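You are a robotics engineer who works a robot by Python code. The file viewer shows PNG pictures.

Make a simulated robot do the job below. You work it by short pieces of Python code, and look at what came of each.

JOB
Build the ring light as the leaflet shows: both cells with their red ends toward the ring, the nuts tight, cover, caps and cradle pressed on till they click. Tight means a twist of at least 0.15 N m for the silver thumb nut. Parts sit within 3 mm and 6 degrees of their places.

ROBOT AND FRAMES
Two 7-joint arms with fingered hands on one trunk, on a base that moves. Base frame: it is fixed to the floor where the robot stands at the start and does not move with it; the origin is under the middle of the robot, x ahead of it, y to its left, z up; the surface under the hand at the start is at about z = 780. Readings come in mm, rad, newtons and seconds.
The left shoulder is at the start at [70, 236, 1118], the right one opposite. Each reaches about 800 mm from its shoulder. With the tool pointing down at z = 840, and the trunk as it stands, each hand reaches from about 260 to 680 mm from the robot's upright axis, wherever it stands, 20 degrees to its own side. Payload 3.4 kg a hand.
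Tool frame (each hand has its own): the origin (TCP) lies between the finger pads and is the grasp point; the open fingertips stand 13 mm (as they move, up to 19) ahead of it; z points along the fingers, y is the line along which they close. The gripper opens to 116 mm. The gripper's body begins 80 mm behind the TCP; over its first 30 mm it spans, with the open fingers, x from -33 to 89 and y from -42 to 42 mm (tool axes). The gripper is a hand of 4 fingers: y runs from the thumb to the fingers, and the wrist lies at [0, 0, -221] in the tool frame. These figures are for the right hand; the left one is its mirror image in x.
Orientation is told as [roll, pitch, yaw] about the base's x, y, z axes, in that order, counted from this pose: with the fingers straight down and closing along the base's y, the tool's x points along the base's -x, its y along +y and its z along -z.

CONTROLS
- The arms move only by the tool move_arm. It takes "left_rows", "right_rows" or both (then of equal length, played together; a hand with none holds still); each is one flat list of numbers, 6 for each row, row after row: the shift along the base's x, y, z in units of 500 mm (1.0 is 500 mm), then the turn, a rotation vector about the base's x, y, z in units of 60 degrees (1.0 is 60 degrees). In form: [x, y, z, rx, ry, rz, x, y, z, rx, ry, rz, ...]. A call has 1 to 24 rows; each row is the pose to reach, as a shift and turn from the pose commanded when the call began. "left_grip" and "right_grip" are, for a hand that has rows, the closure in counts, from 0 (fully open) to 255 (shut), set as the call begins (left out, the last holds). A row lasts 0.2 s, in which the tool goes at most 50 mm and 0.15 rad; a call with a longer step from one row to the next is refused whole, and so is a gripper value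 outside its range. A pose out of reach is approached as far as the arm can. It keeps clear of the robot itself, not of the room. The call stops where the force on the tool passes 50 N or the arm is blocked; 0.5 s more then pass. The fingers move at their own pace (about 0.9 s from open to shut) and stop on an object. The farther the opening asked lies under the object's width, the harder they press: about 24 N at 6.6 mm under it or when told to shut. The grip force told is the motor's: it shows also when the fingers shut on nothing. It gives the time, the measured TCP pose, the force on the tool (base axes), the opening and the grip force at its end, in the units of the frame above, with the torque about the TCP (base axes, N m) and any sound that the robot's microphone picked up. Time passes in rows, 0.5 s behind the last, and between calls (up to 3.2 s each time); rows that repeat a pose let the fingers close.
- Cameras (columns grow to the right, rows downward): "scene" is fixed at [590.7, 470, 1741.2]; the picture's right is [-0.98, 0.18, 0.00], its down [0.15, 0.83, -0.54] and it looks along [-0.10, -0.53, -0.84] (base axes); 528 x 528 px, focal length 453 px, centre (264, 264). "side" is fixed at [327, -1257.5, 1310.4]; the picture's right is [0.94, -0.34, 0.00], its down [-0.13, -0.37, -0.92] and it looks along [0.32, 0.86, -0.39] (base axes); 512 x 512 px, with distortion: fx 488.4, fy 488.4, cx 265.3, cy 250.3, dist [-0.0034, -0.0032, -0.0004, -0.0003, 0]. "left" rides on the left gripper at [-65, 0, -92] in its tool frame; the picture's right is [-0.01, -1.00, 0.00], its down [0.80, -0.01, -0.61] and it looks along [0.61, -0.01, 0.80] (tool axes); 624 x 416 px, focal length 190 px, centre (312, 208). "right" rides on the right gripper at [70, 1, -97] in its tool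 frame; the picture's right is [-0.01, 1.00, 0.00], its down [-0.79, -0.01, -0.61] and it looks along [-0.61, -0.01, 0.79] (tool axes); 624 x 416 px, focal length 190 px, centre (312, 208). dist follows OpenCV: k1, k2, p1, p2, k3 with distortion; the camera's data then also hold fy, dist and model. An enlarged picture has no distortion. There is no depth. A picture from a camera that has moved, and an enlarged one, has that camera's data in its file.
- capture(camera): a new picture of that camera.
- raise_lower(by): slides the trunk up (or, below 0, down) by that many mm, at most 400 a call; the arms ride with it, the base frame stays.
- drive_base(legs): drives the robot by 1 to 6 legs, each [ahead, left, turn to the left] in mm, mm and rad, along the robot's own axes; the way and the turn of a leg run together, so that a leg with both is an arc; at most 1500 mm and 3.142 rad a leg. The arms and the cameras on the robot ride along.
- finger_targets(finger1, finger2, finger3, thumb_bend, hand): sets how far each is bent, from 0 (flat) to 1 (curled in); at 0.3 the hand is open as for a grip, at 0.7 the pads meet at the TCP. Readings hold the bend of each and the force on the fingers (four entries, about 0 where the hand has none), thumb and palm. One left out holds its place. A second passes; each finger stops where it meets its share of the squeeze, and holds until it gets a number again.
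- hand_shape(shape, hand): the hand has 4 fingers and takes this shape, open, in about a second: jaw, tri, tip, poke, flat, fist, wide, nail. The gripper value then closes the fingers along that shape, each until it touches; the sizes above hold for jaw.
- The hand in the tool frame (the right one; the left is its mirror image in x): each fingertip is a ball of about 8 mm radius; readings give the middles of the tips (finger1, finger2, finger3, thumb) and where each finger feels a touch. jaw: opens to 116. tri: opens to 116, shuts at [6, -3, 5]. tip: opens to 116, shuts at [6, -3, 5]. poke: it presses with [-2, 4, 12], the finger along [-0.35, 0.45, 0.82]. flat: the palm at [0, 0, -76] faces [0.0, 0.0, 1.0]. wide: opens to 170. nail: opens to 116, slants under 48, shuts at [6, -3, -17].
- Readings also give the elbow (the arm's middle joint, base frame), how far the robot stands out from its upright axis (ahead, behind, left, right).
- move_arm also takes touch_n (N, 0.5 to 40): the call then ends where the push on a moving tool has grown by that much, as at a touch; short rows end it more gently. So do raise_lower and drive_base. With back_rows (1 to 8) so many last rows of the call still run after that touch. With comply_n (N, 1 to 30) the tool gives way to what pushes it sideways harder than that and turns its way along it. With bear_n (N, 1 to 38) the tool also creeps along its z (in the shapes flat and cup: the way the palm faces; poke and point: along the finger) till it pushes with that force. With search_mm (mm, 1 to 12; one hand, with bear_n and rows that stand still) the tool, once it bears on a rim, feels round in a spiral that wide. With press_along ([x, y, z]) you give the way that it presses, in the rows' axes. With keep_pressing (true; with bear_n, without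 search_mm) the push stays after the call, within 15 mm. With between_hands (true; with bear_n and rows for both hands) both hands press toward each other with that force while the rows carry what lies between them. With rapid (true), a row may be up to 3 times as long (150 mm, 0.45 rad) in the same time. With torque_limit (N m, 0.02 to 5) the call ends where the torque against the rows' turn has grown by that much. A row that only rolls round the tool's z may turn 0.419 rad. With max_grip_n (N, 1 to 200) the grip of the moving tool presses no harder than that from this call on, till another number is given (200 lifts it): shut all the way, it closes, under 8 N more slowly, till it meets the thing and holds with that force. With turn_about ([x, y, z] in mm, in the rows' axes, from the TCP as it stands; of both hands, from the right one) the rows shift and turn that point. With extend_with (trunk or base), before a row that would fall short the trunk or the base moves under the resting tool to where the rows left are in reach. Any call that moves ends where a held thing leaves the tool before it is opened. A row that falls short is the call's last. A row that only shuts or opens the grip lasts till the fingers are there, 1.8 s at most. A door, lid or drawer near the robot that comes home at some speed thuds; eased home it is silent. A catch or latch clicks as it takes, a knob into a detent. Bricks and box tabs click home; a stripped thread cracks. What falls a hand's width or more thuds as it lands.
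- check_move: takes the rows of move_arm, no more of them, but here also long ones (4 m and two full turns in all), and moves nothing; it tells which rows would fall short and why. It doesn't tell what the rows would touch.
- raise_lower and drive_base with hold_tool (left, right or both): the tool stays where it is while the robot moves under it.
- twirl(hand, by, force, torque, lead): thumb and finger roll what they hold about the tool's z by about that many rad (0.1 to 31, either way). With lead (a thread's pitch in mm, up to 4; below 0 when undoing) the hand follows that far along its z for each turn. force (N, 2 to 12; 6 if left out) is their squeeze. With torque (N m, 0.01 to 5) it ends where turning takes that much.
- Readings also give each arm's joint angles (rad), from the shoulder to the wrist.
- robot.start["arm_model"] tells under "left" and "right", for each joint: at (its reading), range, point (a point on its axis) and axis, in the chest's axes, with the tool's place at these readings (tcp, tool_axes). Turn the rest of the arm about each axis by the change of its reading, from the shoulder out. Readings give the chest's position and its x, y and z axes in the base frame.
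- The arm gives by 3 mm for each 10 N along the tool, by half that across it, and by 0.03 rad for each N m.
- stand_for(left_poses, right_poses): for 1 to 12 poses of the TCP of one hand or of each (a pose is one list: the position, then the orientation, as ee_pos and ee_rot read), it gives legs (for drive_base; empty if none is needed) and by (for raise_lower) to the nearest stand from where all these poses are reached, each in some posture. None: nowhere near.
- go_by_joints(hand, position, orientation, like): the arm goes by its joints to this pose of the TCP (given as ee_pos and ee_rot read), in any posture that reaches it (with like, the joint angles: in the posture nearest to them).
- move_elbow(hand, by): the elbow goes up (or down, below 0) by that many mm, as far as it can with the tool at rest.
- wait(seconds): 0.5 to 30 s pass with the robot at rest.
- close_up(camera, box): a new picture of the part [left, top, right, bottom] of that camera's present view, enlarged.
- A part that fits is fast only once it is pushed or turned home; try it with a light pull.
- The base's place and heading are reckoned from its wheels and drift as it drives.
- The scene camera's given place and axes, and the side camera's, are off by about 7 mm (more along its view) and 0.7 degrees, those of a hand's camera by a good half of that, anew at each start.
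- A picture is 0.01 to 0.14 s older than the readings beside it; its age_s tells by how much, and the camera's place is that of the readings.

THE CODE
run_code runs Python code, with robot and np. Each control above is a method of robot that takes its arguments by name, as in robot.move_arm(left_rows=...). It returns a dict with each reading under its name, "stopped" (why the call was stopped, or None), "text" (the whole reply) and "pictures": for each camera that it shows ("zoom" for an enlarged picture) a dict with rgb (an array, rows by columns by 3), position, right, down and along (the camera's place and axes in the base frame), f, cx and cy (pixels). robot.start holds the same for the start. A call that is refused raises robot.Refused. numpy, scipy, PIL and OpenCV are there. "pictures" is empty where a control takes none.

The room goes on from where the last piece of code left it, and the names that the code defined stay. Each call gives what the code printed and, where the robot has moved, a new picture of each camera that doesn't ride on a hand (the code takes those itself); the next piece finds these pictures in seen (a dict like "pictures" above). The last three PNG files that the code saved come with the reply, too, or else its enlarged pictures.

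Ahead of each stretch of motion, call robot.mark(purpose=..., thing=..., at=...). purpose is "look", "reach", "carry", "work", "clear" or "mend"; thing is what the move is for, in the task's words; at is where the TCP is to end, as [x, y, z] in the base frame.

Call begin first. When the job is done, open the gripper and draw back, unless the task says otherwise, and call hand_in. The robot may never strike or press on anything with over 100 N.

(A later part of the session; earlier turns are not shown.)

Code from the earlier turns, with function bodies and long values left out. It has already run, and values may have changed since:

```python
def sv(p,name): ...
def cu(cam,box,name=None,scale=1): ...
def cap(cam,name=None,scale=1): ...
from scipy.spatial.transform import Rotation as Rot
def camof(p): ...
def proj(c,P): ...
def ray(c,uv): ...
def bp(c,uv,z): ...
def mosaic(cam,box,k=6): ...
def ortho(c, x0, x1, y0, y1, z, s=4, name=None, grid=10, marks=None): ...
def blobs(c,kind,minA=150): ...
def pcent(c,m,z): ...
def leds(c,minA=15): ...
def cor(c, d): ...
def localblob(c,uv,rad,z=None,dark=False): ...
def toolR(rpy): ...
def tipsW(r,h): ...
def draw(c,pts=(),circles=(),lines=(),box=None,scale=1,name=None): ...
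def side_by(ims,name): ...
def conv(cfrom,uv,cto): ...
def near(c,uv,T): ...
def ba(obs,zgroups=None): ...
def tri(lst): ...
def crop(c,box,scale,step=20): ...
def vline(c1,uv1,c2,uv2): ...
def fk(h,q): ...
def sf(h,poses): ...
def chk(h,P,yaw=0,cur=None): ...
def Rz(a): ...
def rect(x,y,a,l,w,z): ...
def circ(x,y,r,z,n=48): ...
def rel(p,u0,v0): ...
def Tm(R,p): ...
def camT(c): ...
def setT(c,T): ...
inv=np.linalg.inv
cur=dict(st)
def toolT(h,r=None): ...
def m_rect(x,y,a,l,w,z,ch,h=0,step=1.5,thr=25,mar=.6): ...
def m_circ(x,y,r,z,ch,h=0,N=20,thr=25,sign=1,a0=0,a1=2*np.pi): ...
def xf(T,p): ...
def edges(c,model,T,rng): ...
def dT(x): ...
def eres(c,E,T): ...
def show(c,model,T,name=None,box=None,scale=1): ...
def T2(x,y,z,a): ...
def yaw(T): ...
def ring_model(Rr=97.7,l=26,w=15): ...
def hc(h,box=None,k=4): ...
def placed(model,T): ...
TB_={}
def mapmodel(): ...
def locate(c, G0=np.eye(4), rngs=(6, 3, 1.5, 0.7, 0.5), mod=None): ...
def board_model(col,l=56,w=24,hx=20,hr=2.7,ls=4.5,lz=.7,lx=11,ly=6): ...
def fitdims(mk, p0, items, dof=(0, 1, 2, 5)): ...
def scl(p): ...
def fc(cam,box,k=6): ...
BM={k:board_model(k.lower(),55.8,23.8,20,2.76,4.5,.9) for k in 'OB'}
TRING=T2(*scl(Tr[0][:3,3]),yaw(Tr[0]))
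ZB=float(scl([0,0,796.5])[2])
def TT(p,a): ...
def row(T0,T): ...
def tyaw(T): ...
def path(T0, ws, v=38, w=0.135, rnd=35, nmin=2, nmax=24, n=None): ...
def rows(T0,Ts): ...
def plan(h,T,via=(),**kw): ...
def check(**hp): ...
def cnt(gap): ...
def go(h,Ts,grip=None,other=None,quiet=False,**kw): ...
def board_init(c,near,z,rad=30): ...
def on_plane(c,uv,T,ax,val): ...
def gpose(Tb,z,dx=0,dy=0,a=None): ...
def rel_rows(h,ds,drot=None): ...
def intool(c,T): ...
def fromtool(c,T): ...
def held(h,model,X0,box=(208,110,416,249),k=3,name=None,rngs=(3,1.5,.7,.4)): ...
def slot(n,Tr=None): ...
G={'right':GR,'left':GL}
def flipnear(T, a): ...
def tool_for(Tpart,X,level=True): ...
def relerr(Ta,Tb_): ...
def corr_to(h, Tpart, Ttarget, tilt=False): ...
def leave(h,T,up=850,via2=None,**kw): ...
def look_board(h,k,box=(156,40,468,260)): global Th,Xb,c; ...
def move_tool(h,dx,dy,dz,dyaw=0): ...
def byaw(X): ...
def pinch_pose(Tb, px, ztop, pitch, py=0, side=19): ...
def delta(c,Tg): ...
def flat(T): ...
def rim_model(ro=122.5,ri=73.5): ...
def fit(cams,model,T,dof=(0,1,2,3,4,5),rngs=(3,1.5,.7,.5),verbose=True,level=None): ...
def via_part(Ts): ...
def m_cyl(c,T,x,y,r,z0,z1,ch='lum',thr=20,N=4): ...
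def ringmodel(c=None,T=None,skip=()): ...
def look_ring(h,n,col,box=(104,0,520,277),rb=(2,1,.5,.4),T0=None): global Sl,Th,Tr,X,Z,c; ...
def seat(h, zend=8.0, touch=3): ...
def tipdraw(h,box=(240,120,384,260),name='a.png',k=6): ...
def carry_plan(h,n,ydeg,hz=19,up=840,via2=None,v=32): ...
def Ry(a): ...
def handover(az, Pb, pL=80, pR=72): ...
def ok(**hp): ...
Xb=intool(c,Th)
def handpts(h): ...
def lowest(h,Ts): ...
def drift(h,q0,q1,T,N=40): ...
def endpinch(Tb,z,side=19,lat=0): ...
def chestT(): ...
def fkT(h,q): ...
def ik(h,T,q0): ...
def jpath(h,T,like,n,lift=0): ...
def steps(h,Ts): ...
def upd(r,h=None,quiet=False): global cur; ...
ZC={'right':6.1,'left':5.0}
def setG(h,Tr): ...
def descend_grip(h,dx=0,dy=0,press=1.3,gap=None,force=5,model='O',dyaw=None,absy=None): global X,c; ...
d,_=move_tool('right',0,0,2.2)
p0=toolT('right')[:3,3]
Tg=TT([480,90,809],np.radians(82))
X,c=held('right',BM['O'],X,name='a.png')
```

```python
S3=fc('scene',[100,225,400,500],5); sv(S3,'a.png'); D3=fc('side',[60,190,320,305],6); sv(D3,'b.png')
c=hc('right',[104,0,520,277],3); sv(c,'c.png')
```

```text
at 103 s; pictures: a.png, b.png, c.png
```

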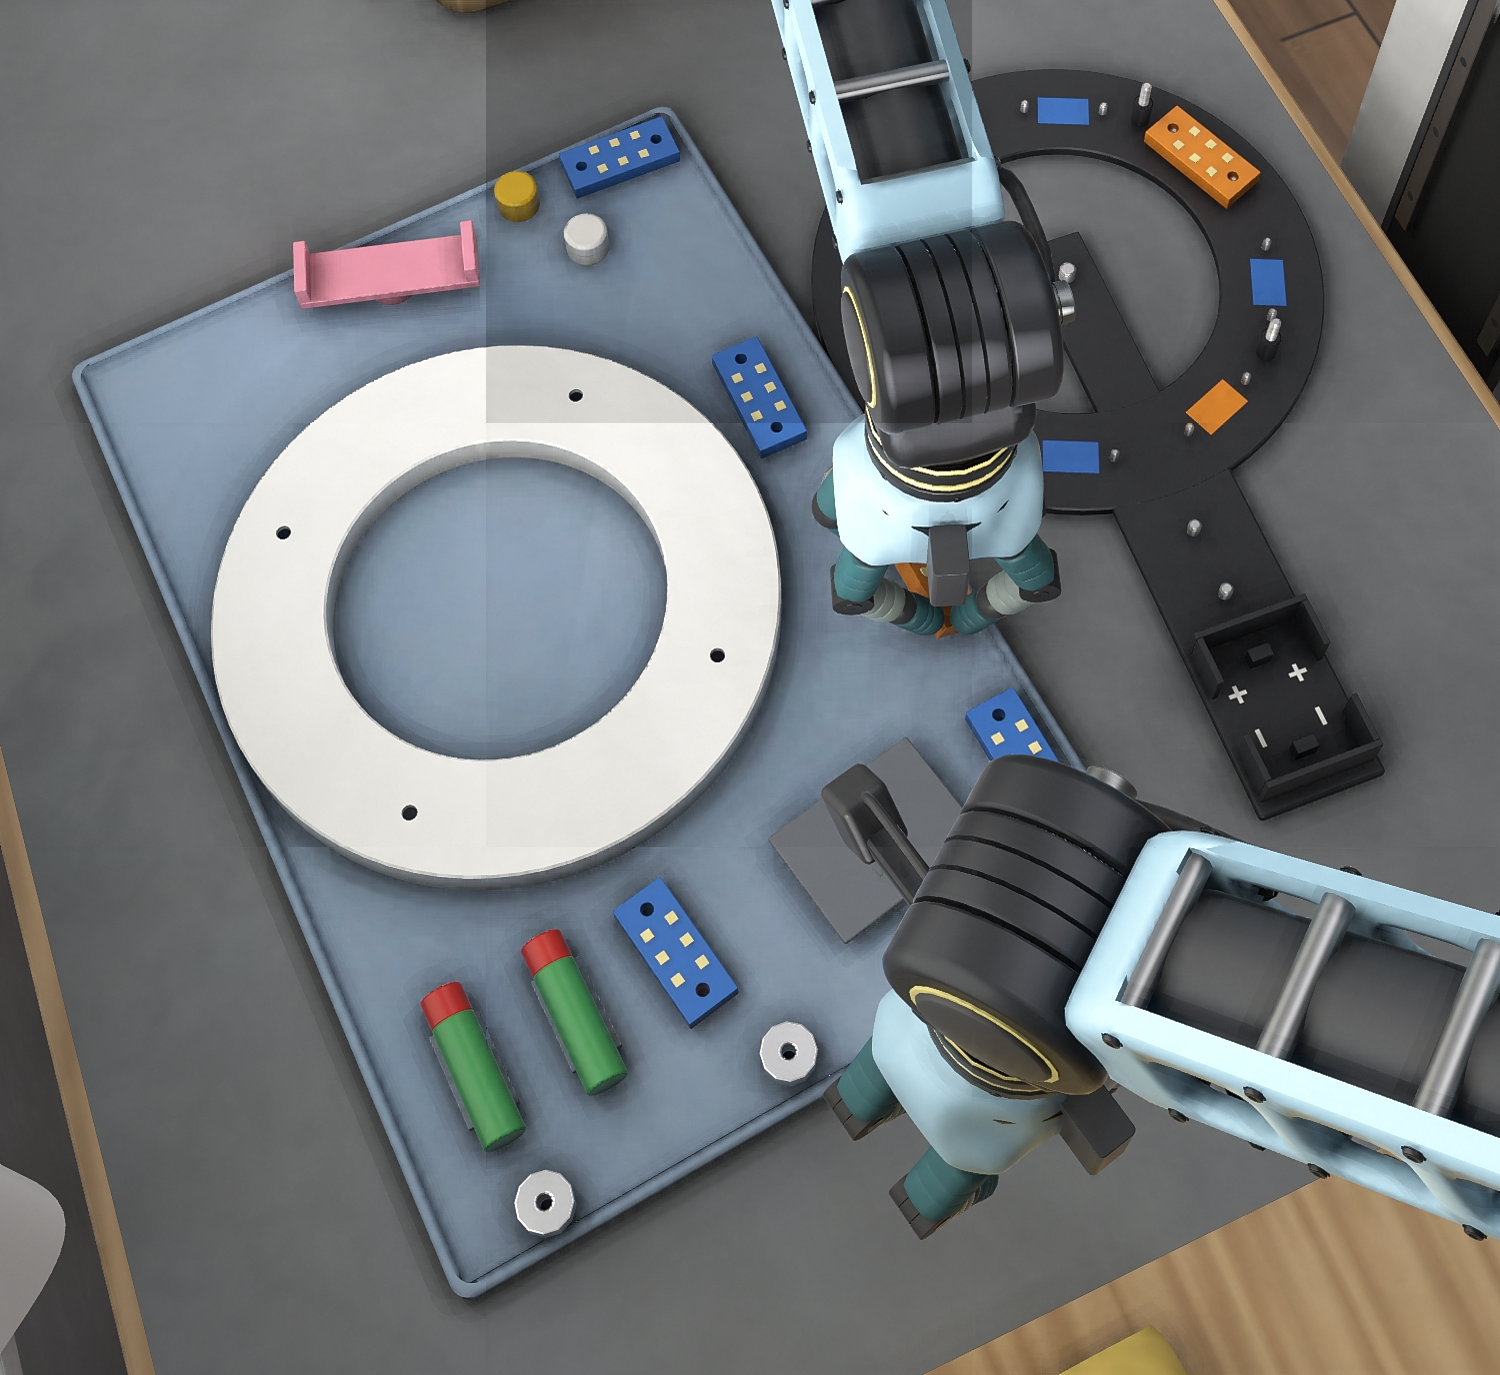

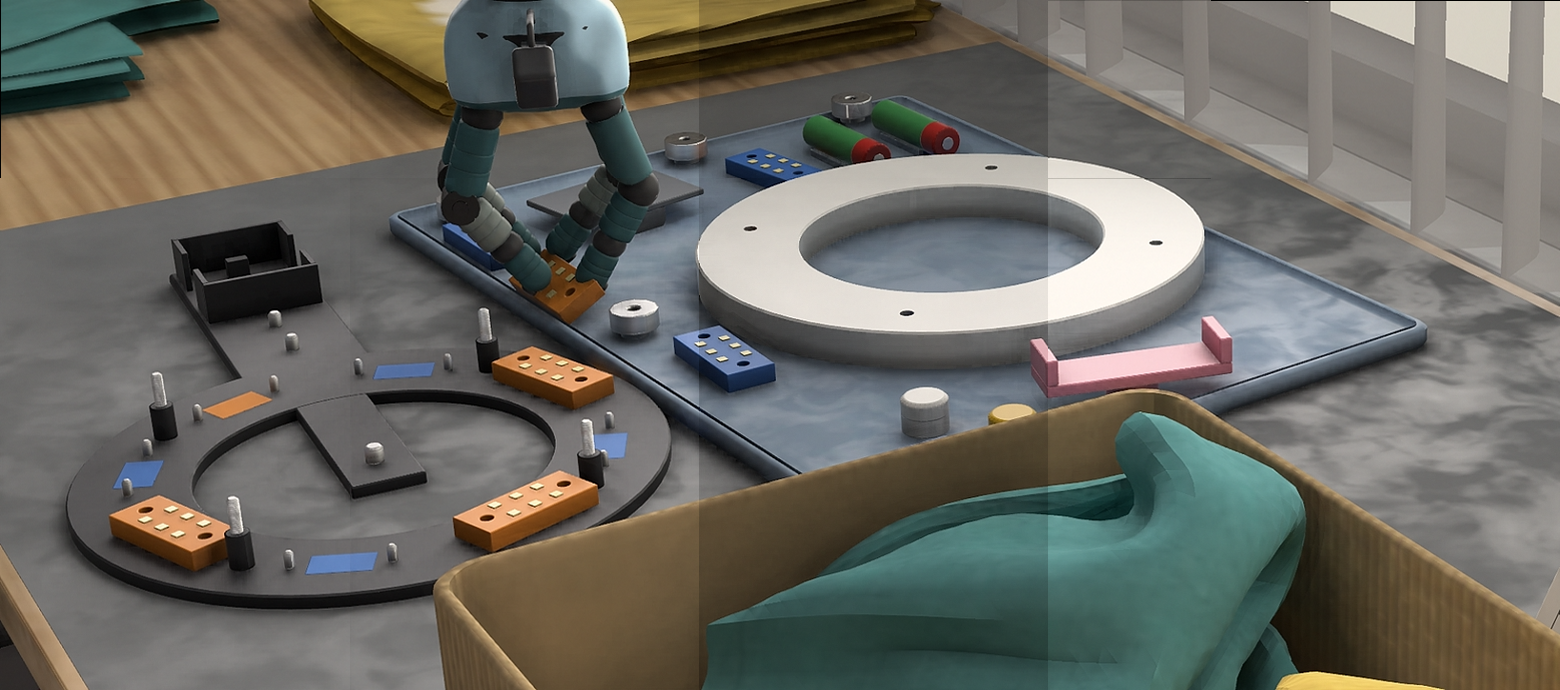

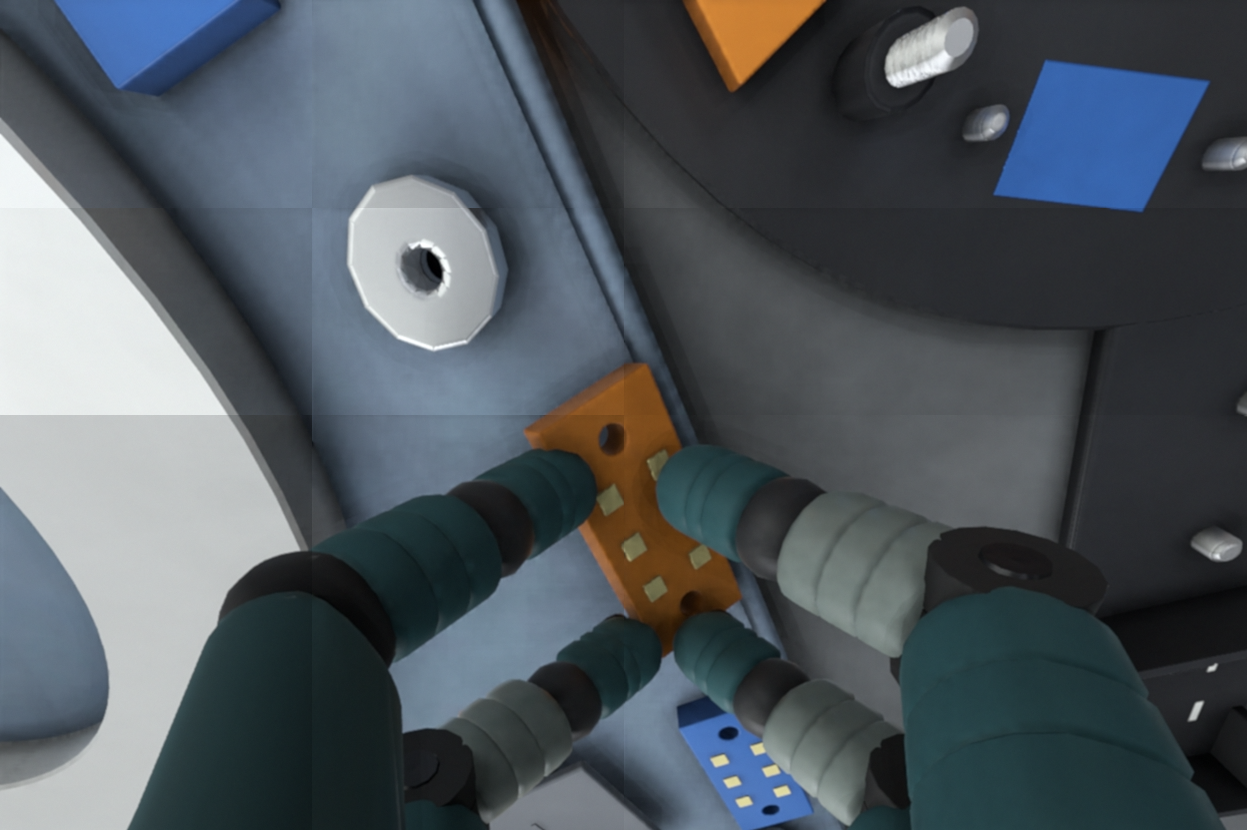

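```python
robot.mark(purpose='mend',thing='orange LED board',at=[484,91,830])
go('right',rel_rows('right',[[3,1,3],[4,1,10],[4,1,20]]),grip=cnt(30))
c=hc('right',[104,0,520,277],3); sv(c,'c.png')
S3=fc('scene',[100,225,400,500],5); D3=fc('side',[60,190,320,305],6)
TRING0=TRING.copy(); TB0={k:v.copy() for k,v in TB_.items()}
pc=bp(S3,(1067,268),791); print(pc)
Tn,_=fit([S3,D3],ringmodel(),T2(pc[0],pc[1],TRING[2,3],yaw(TRING)),dof=(0,1,5),rngs=(5,3,1.5,.7,.5)); TRING=Tn
for k,uv in (('B1',(620,156)),('B2',(759,392)),('B4',(675,948))):
    Ti=board_init(S3,bp(S3,uv,ZB),ZB,22); TB_[k],_=fit([S3],BM['B'],Ti,dof=(0,1,5),rngs=(1.5,.7,.5))
old=np.array([TB0[k][:2,3] for k in('B1','B2','B4')]); new=np.array([TB_[k][:2,3] for k in('B1','B2','B4')])
a=np.angle(np.sum(((new-new.mean(0))@[1,1j])*np.conj((old-old.mean(0))@[1,1j]))); TM=T2(0,0,0,a); TM[:2,3]=new.mean(0)-Rz(a)[:2,:2]@old.mean(0)
TC0=np.array([712,68,787.]); print('tray turned',np.degrees(a),'middle moved',xf(TM,TC0)-TC0,'res',xf(TM,np.c_[old,[0,0,0]])[:,:2]-new)
print('ring moved',TRING[:3,3]-TRING0[:3,3],np.degrees(yaw(TRING)-yaw(TRING0)))
```

```text
t 104.3 stopped: None []
  right [482.9, 89.9, 827.6] [ 0.29  0.17 81.65] F [0.3, -0.1, 0.0] M [-0.01, 0.0, 0.02] gap 30.7 grip 0.1 ff [0.1, 0.0, 0.0, 0.0, 0.1, 0.0] touch None
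  err [1.8 1.1 3.9] [ 0.31 -0.27  1.09] q [0.597, 0.01, -1.499, 1.422, -2.538, 1.48, 1.775] chest z 1326.2
  tips [[18.9, 22.1, 4.0], [-19.1, 22.1, 5.5], [-18.9, -21.8, 4.0], [17.6, -23.8, 3.5]]
[377.55 -61.69 791.  ]
  fit [377.39 -60.74 784.89] [ 0.    0.   99.82] n 903 inl 735 med 0.49
  leds 6
  fit [ 582.6  -166.31  795.62] [ 0.    0.   13.35] n 142 inl 142 med 0.16
  leds 6
  fit [536.87 -19.95 795.62] [  0.     0.   104.93] n 142 inl 142 med 0.15
  leds 6
  fit [614.06 225.36 795.62] [  0.     0.   115.88] n 142 inl 142 med 0.13
tray turned 4.893616453090448 middle moved [-78.71   3.73   0.  ] res [[ 0.07  0.18]
 [-0.11 -0.05]
 [ 0.04 -0.13]]
ring moved [-31.65  -2.41   0.  ] -3.106714812519263
at 104 s; pictures: scene, side, c.png
```

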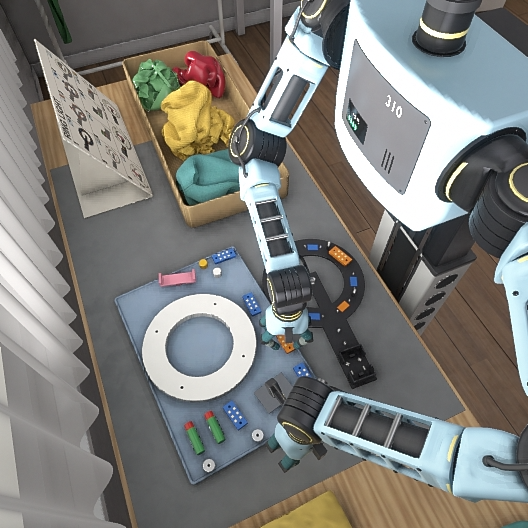

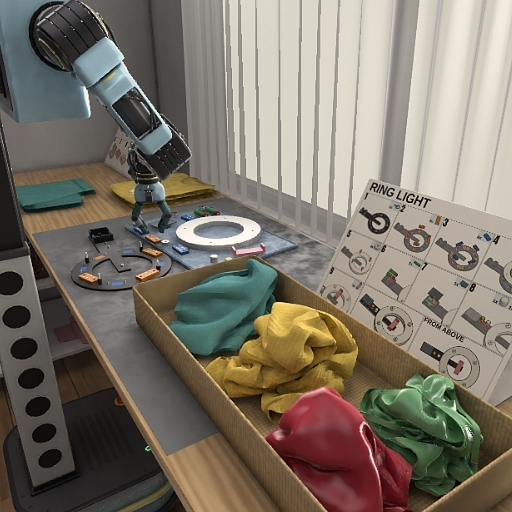

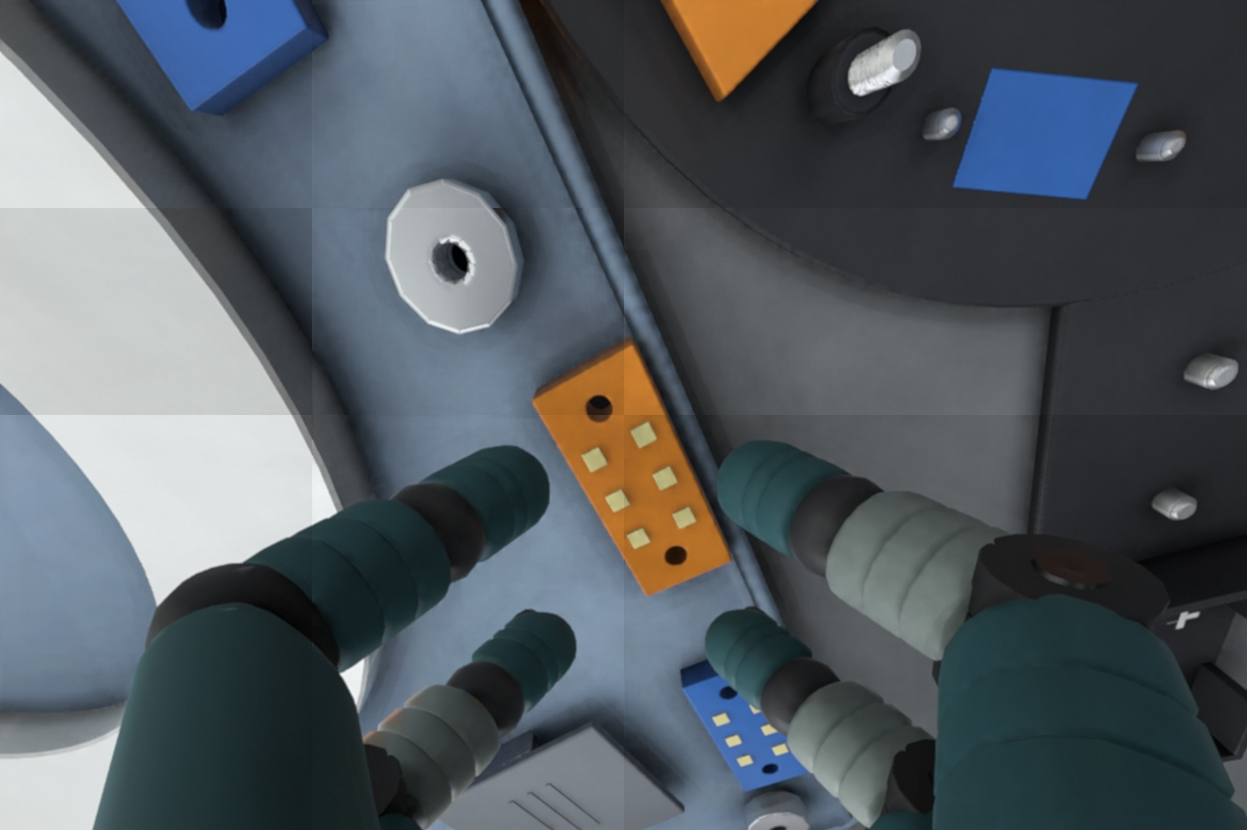

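```python
import inspect
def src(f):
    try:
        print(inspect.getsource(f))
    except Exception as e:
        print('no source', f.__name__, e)
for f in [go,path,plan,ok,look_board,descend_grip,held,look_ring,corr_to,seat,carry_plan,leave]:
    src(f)
cap('scene','scene.png',2); cap('right','right.png',2); cap('side','side.png',2)
```

```text
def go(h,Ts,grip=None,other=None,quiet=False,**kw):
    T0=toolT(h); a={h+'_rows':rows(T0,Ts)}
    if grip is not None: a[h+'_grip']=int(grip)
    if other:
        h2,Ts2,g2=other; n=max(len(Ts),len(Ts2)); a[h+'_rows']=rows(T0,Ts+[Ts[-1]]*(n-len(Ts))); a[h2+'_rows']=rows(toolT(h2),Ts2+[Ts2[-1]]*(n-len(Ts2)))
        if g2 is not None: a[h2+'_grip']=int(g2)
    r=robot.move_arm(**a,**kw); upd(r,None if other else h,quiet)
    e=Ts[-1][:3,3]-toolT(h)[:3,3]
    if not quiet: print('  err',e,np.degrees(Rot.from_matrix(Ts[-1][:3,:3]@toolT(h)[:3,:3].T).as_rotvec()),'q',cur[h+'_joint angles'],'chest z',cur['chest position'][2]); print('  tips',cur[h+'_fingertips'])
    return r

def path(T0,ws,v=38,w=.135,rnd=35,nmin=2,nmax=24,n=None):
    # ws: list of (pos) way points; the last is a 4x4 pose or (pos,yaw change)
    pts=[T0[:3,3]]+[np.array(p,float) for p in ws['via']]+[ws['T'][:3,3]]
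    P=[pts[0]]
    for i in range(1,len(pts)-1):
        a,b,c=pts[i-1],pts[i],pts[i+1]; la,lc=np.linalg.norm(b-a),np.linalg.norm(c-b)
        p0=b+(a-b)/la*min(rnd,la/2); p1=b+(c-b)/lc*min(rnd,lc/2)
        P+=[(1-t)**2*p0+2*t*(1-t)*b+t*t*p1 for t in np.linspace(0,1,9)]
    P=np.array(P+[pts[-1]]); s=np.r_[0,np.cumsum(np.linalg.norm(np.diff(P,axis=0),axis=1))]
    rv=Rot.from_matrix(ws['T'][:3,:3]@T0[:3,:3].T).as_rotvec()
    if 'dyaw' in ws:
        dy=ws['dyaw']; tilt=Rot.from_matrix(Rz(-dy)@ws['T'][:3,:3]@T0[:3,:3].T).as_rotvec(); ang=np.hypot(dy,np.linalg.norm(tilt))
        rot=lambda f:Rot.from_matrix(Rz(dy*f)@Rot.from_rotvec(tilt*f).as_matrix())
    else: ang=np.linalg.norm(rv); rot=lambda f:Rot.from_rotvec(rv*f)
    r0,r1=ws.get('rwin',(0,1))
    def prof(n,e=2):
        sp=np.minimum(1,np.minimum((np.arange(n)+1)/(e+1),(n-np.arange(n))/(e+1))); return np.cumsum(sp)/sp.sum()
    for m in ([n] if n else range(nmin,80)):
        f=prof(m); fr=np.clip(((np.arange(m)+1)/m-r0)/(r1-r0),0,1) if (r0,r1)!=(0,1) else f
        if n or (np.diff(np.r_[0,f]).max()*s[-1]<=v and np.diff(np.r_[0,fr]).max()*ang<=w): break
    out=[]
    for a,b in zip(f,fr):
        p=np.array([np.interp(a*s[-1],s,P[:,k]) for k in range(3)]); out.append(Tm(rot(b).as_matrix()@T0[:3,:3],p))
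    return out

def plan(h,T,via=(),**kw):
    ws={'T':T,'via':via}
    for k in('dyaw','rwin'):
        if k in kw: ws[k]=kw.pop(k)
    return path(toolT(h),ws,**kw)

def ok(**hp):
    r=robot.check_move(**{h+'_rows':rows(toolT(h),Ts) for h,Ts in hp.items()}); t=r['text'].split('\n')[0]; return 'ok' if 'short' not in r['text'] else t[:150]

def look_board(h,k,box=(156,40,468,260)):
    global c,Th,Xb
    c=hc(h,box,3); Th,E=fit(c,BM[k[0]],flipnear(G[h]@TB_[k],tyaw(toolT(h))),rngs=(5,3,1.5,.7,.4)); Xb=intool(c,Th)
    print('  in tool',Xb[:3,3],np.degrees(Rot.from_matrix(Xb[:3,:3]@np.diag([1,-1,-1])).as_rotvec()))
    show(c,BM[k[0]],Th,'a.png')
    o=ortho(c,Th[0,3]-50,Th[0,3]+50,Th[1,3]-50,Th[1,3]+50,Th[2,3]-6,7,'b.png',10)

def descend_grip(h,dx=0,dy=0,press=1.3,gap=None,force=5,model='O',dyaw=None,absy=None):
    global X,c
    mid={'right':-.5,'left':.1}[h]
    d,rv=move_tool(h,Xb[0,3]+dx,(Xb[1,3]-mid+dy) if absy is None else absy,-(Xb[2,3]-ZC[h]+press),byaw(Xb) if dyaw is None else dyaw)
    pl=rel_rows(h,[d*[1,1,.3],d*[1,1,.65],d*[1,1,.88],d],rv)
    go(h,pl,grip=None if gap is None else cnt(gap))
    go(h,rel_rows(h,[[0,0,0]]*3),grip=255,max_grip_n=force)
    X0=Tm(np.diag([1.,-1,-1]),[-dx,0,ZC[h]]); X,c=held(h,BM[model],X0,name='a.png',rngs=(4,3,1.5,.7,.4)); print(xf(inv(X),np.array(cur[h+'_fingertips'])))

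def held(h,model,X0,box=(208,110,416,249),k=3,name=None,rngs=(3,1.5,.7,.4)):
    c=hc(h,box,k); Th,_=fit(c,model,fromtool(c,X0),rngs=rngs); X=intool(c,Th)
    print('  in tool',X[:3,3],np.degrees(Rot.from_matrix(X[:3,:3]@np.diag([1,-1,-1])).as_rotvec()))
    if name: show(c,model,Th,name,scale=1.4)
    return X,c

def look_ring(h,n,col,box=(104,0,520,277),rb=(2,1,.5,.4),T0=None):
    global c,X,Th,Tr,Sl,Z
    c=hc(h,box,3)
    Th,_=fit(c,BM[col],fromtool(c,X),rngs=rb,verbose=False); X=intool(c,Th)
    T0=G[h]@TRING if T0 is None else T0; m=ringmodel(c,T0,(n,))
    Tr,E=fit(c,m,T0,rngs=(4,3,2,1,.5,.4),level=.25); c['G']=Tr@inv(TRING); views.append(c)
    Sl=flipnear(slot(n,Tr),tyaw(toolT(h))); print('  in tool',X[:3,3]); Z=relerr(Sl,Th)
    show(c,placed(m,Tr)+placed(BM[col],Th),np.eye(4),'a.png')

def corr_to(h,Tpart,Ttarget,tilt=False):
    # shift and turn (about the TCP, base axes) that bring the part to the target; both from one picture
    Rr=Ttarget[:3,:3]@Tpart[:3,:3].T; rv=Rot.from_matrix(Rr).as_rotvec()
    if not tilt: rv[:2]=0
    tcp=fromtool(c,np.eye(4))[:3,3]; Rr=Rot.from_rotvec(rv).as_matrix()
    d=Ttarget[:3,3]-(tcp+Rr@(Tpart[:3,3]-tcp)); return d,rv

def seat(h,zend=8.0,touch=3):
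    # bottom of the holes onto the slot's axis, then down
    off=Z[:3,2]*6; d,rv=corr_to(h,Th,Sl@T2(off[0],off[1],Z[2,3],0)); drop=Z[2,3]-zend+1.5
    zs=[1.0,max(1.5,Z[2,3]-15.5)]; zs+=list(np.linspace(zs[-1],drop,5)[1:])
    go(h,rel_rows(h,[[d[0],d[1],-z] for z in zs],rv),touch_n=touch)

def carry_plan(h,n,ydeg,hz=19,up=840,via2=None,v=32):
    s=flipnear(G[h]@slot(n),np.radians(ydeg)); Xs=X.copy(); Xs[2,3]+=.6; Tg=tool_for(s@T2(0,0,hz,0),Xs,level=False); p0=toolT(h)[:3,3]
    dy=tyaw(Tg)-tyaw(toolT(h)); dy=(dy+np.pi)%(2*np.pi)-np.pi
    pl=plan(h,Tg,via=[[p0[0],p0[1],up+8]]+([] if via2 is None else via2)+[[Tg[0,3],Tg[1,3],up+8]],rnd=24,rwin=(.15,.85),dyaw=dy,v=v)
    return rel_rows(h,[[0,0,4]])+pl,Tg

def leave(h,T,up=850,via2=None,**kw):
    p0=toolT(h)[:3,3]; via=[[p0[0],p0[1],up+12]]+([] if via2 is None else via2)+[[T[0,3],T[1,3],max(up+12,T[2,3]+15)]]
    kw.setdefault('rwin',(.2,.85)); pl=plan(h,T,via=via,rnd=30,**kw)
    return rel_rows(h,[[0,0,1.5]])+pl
at 104 s; pictures: scene.png, right.png, side.png
```

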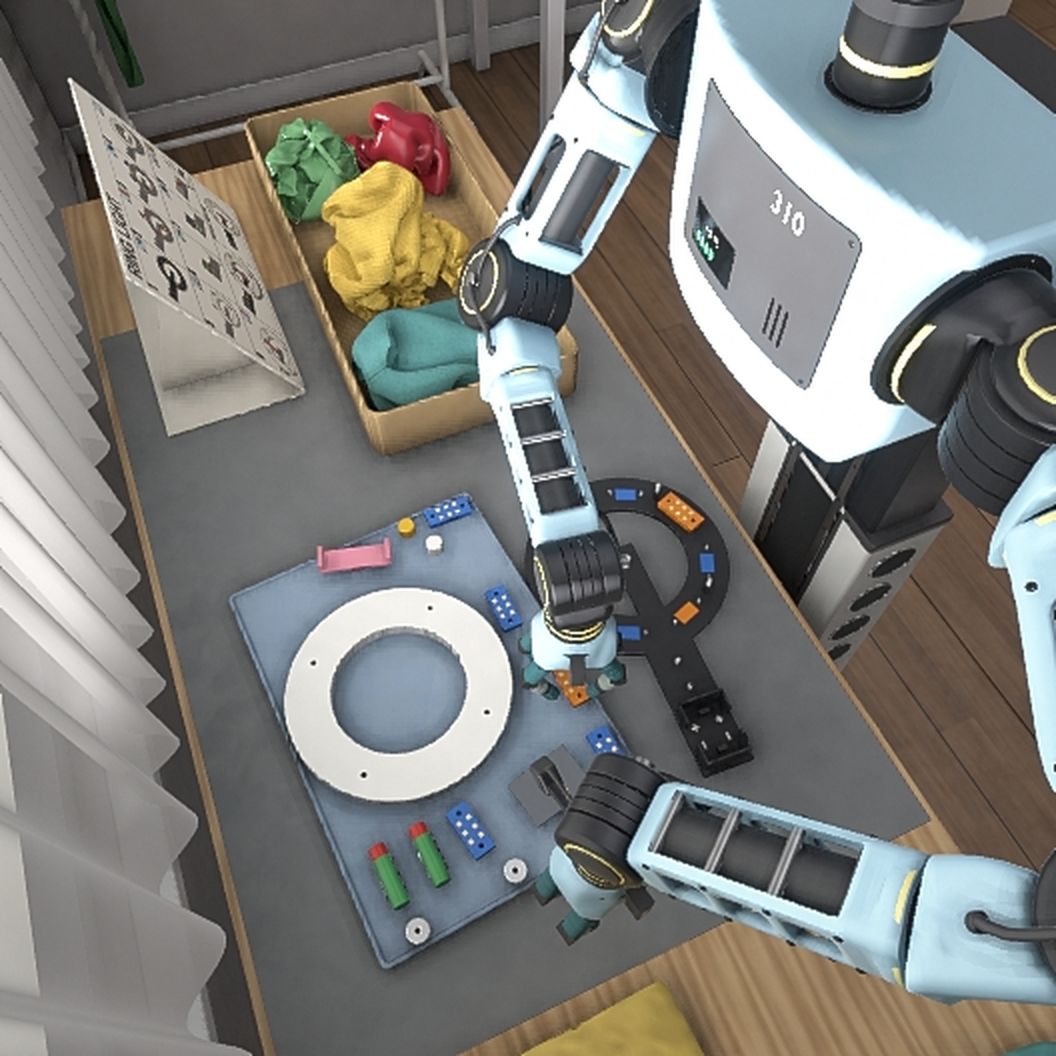

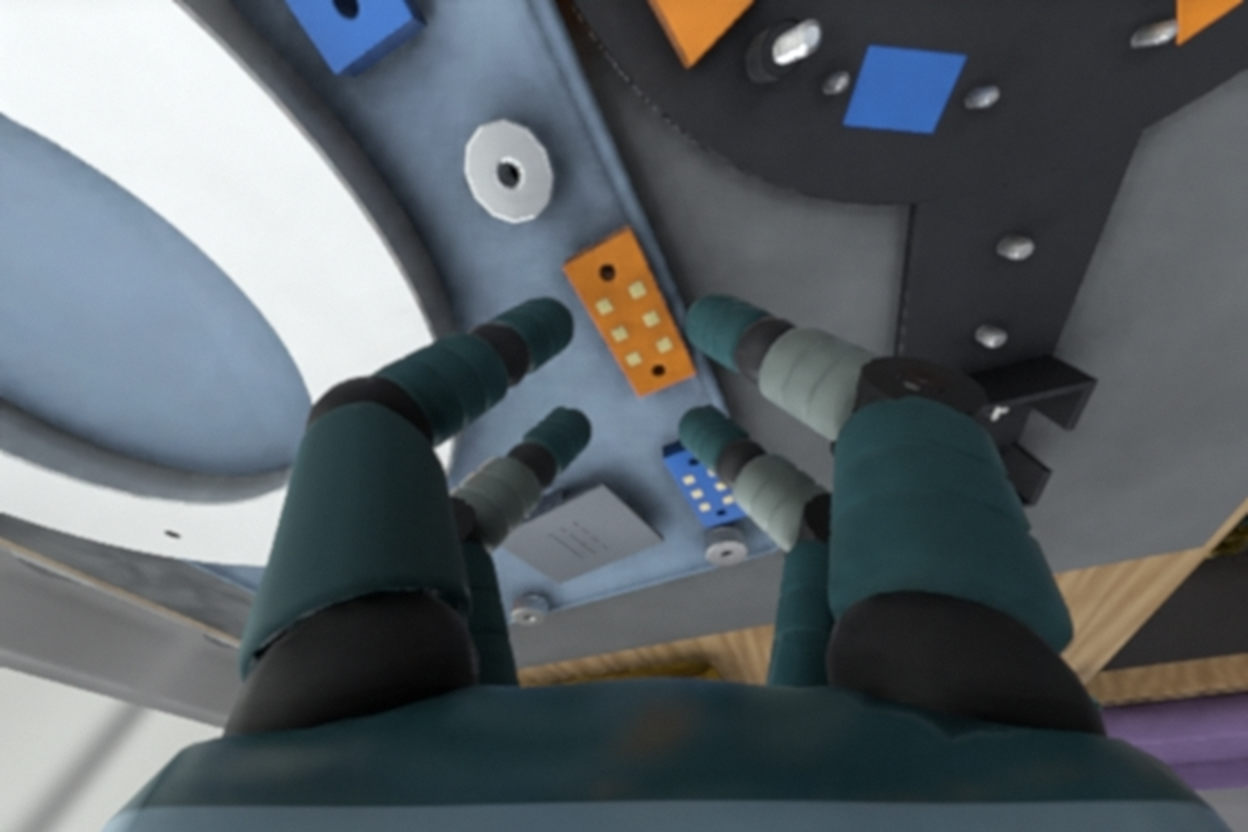

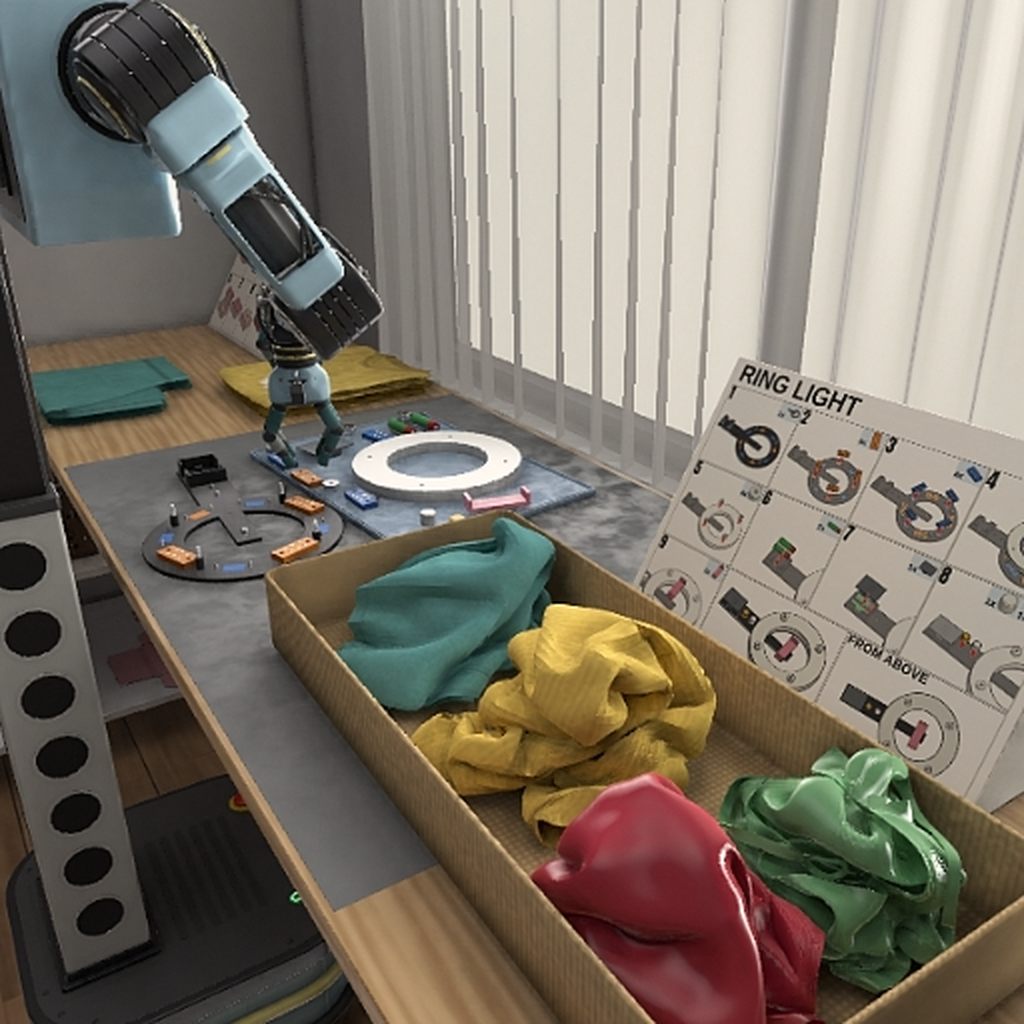

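```python
np.set_printoptions(precision=2,suppress=True)
c=hc('right',(104,0,624,312),3)
T0=flipnear(T2(480,88,795.6,np.radians(107)),tyaw(toolT('right')))
TO3,_=fit(c,BM['O'],T0,rngs=(6,4,3,1.5,.7,.4),level=.5)
m=ringmodel(c,G['right']@TRING)
Tr,E=fit(c,m,G['right']@TRING,rngs=(4,3,2,1,.5,.4),level=.25)
show(c,placed(m,Tr)+placed(BM['O'],TO3),np.eye(4),'a.png')
ortho(c,400,560,0,170,790.8,6,'b.png',10)
print(inv(TM)@TO3, TRING)
```

```text
fit [478.06  83.99 795.5 ] [ -0.27   0.18 -72.06] n 142 inl 142 med 0.15
  fit [375.64 -61.61 785.  ] [ 0.2  -0.15 99.36] n 92 inl 71 med 0.19
[[  0.23   0.97   0.01 558.38]
 [ -0.97   0.23  -0.    93.46]
 [ -0.    -0.     1.   795.5 ]
 [  0.     0.     0.     1.  ]] [[ -0.17  -0.99   0.   377.39]
 [  0.99  -0.17   0.   -60.74]
 [  0.     0.     1.   784.89]
 [  0.     0.     0.     1.  ]]
at 104 s; pictures: a.png, b.png
```

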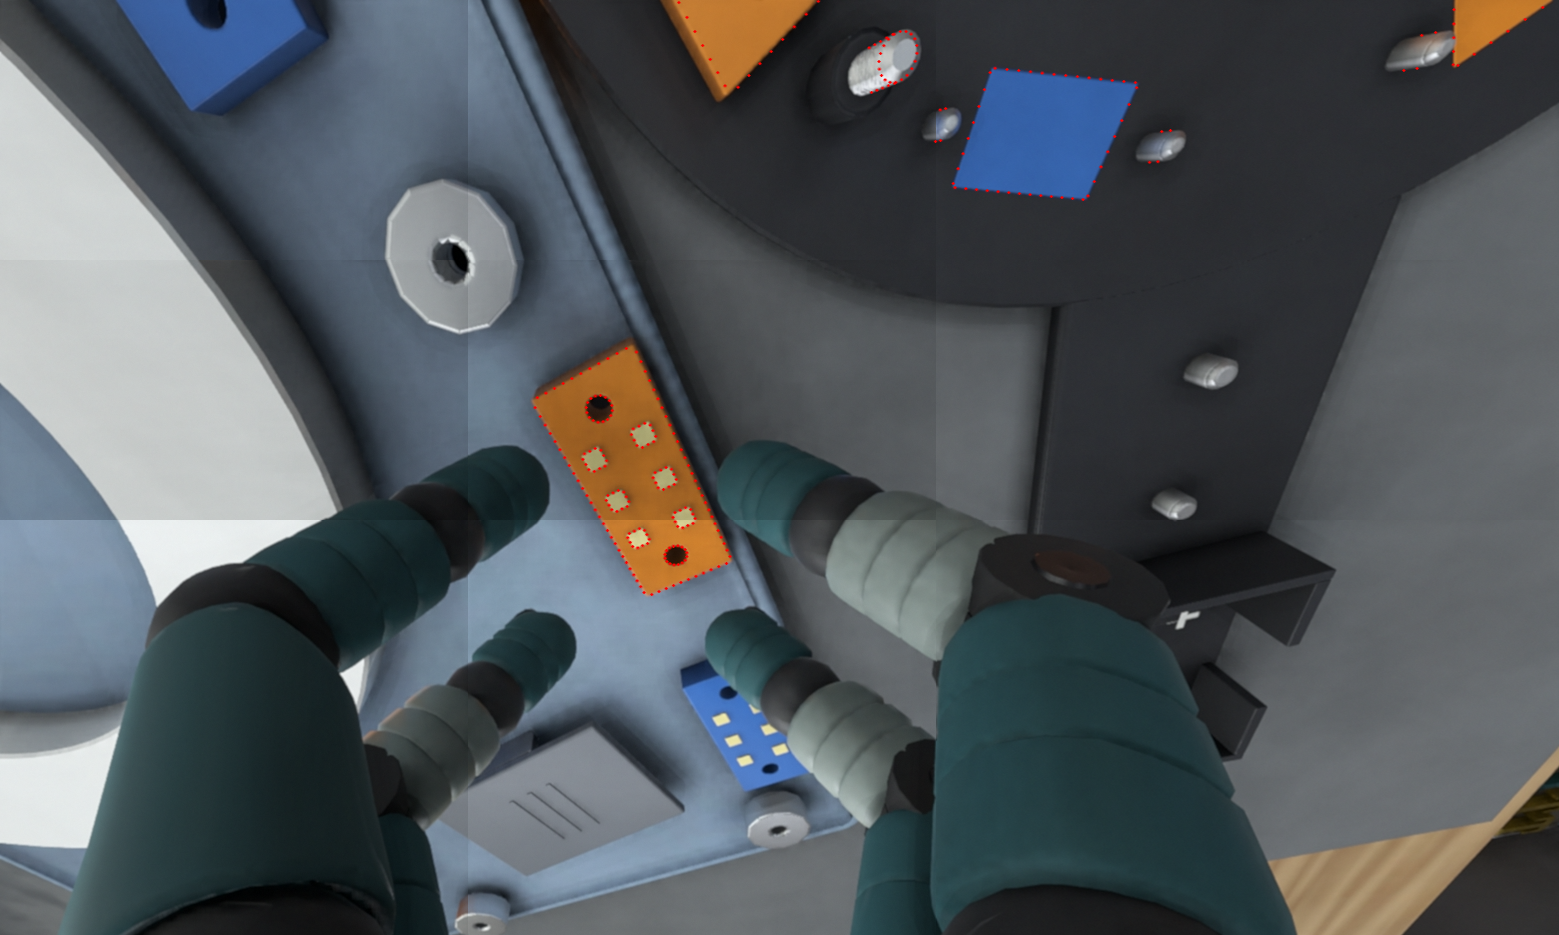

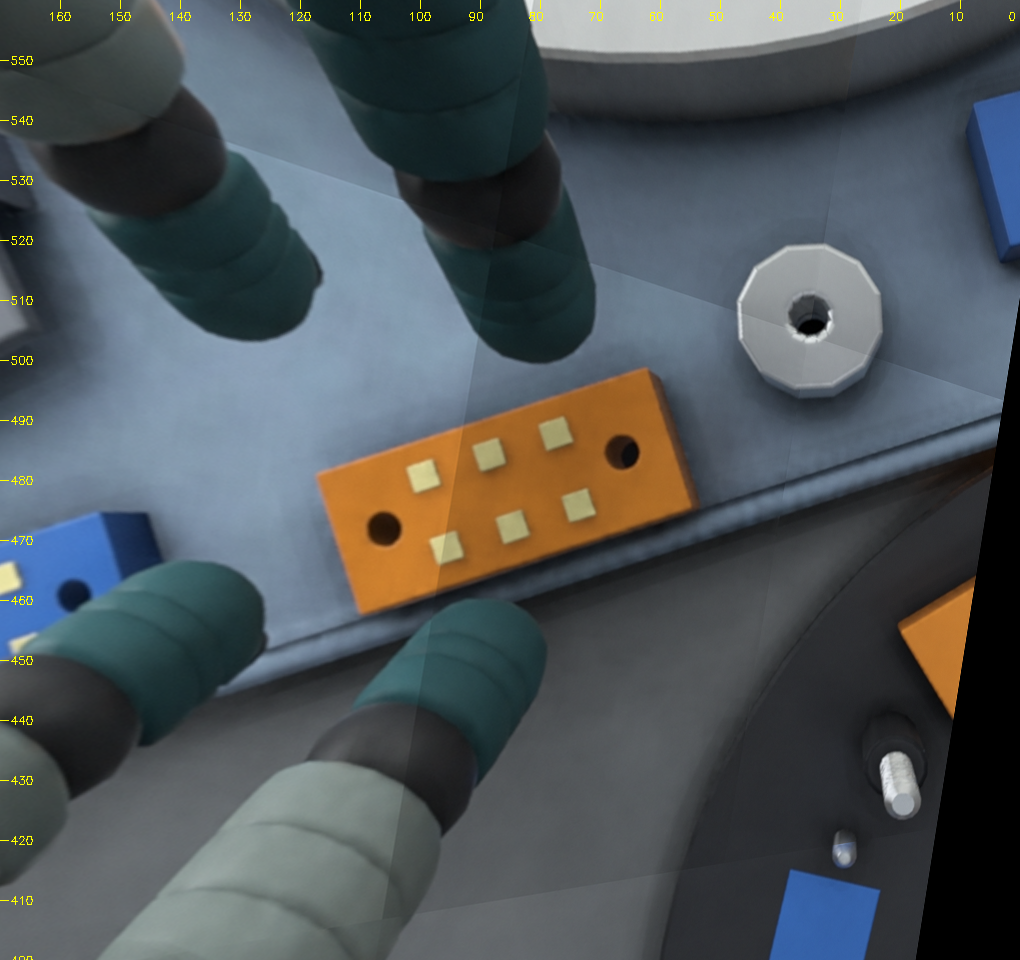

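```python
h='right'
def Rx_(a): return Rot.from_rotvec([a,0,0]).as_matrix()
def rolled(p,ydeg,rdeg=0,pdeg=0):
    T=TT(p,np.radians(ydeg)); T[:3,:3]=T[:3,:3]@Rx_(-np.radians(-rdeg))@Rot.from_rotvec([0,np.radians(pdeg),0]).as_matrix(); return T
nW=np.array([np.cos(np.radians(18)),np.sin(np.radians(18)),0])
p=TO3[:3,3]-5.3*nW; p[2]=800.9
Tp=rolled(p,108,14)
print(xf(Tp,np.array([[19,26,4.5],[-19,26,4.5],[19,-26,4.5],[-19,-26,4.5]])))
pl=plan(h,Tp,via=[[p[0],p[1],819]],rwin=(0,.7),v=10,rnd=8)
print(len(pl),ok(right=pl))
for T in pl: print(T[:3,3], xf(T,np.array([[19,26,4.5],[-19,26,4.5]])).ravel())
Tend=Tp.copy(); Tend[:3,3]+=4*nW; Tend=inv(TM)@Tend; print(Tend[:3,3],np.degrees(tyaw(Tend)))
print(ok(right=[Tp,Tend]))
```

```text
[[455.94  56.82 790.24]
 [444.19  92.97 790.24]
 [503.92  72.42 802.82]
 [492.18 108.56 802.82]]
6 ok
[481.16  88.57 826.08] [454.76  70.57 820.03 456.15 108.54 820.34]
[477.68  85.91 823.02] [453.8   65.21 815.36 451.03 103.1  815.85]
[473.82  82.97 816.8 ] [452.84  59.86 807.67 445.93  97.23 808.09]
[473.02  82.35 808.91] [455.26  57.19 798.49 444.31  93.58 798.58]
[473.02  82.35 803.57] [455.94  56.82 792.91 444.19  92.97 792.91]
[473.02  82.35 800.9 ] [455.94  56.82 790.24 444.19  92.97 790.24]
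[557.11  93.16 800.9 ] 103.10638354690956
ok
at 104 s; pictures: scene, side
```

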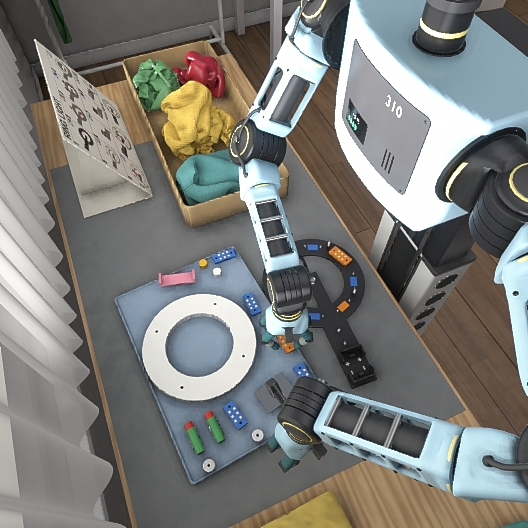

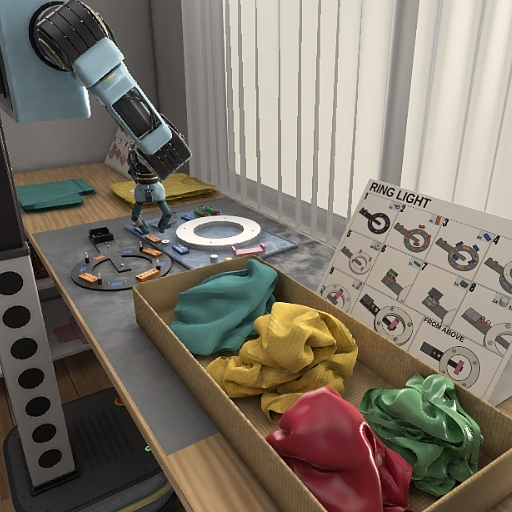

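```python
robot.mark(purpose='mend',thing='parts tray (push it back to its place)',at=[float(v) for v in Tp[:3,3]])
r=go(h,pl,grip=cnt(36))
c=hc(h,(156,40,468,260),3)
Th,_=fit(c,BM['O'],TO3,rngs=(4,3,1.5,.7,.4))
tips=xf(fromtool(c,np.eye(4)),np.array(cur[h+'_fingertips'])); print(tips, tips@nW, Th[:3,3]@nW)
draw(c,circles=[(t,8) for t in tips],name='a.png')
```

```text
t 106.0 stopped: None []
  right [474.2, 81.6, 800.2] [-14.04  -0.17 108.  ] F [-0.8, -0.6, -0.3] M [-0.03, 0.01, -0.01] gap 36.3 grip 0.1 ff [0.1, 0.0, 0.0, 0.0, 0.0, 0.1] touch None
  err [-1.18  0.75  0.7 ] [-0.18 -0.02 -0.  ] q [0.787, 0.005, -1.918, 1.501, -2.628, 1.3, 1.735] chest z 1325.7
  tips [[19.2, 26.0, 5.2], [-19.2, 26.1, 5.0], [-19.2, -26.4, 4.3], [18.5, -26.6, 4.6]]
  fit [477.81  83.41 794.43] [ -0.35   0.48 -72.05] n 142 inl 142 med 0.2
[[452.89  54.9  789.3 ]
 [440.97  91.41 789.68]
 [489.29 106.9  803.17]
 [501.1   71.1  802.73]] [447.69 447.64 498.37 498.55] 480.197140063146
at 106 s; pictures: scene, side, a.png
```

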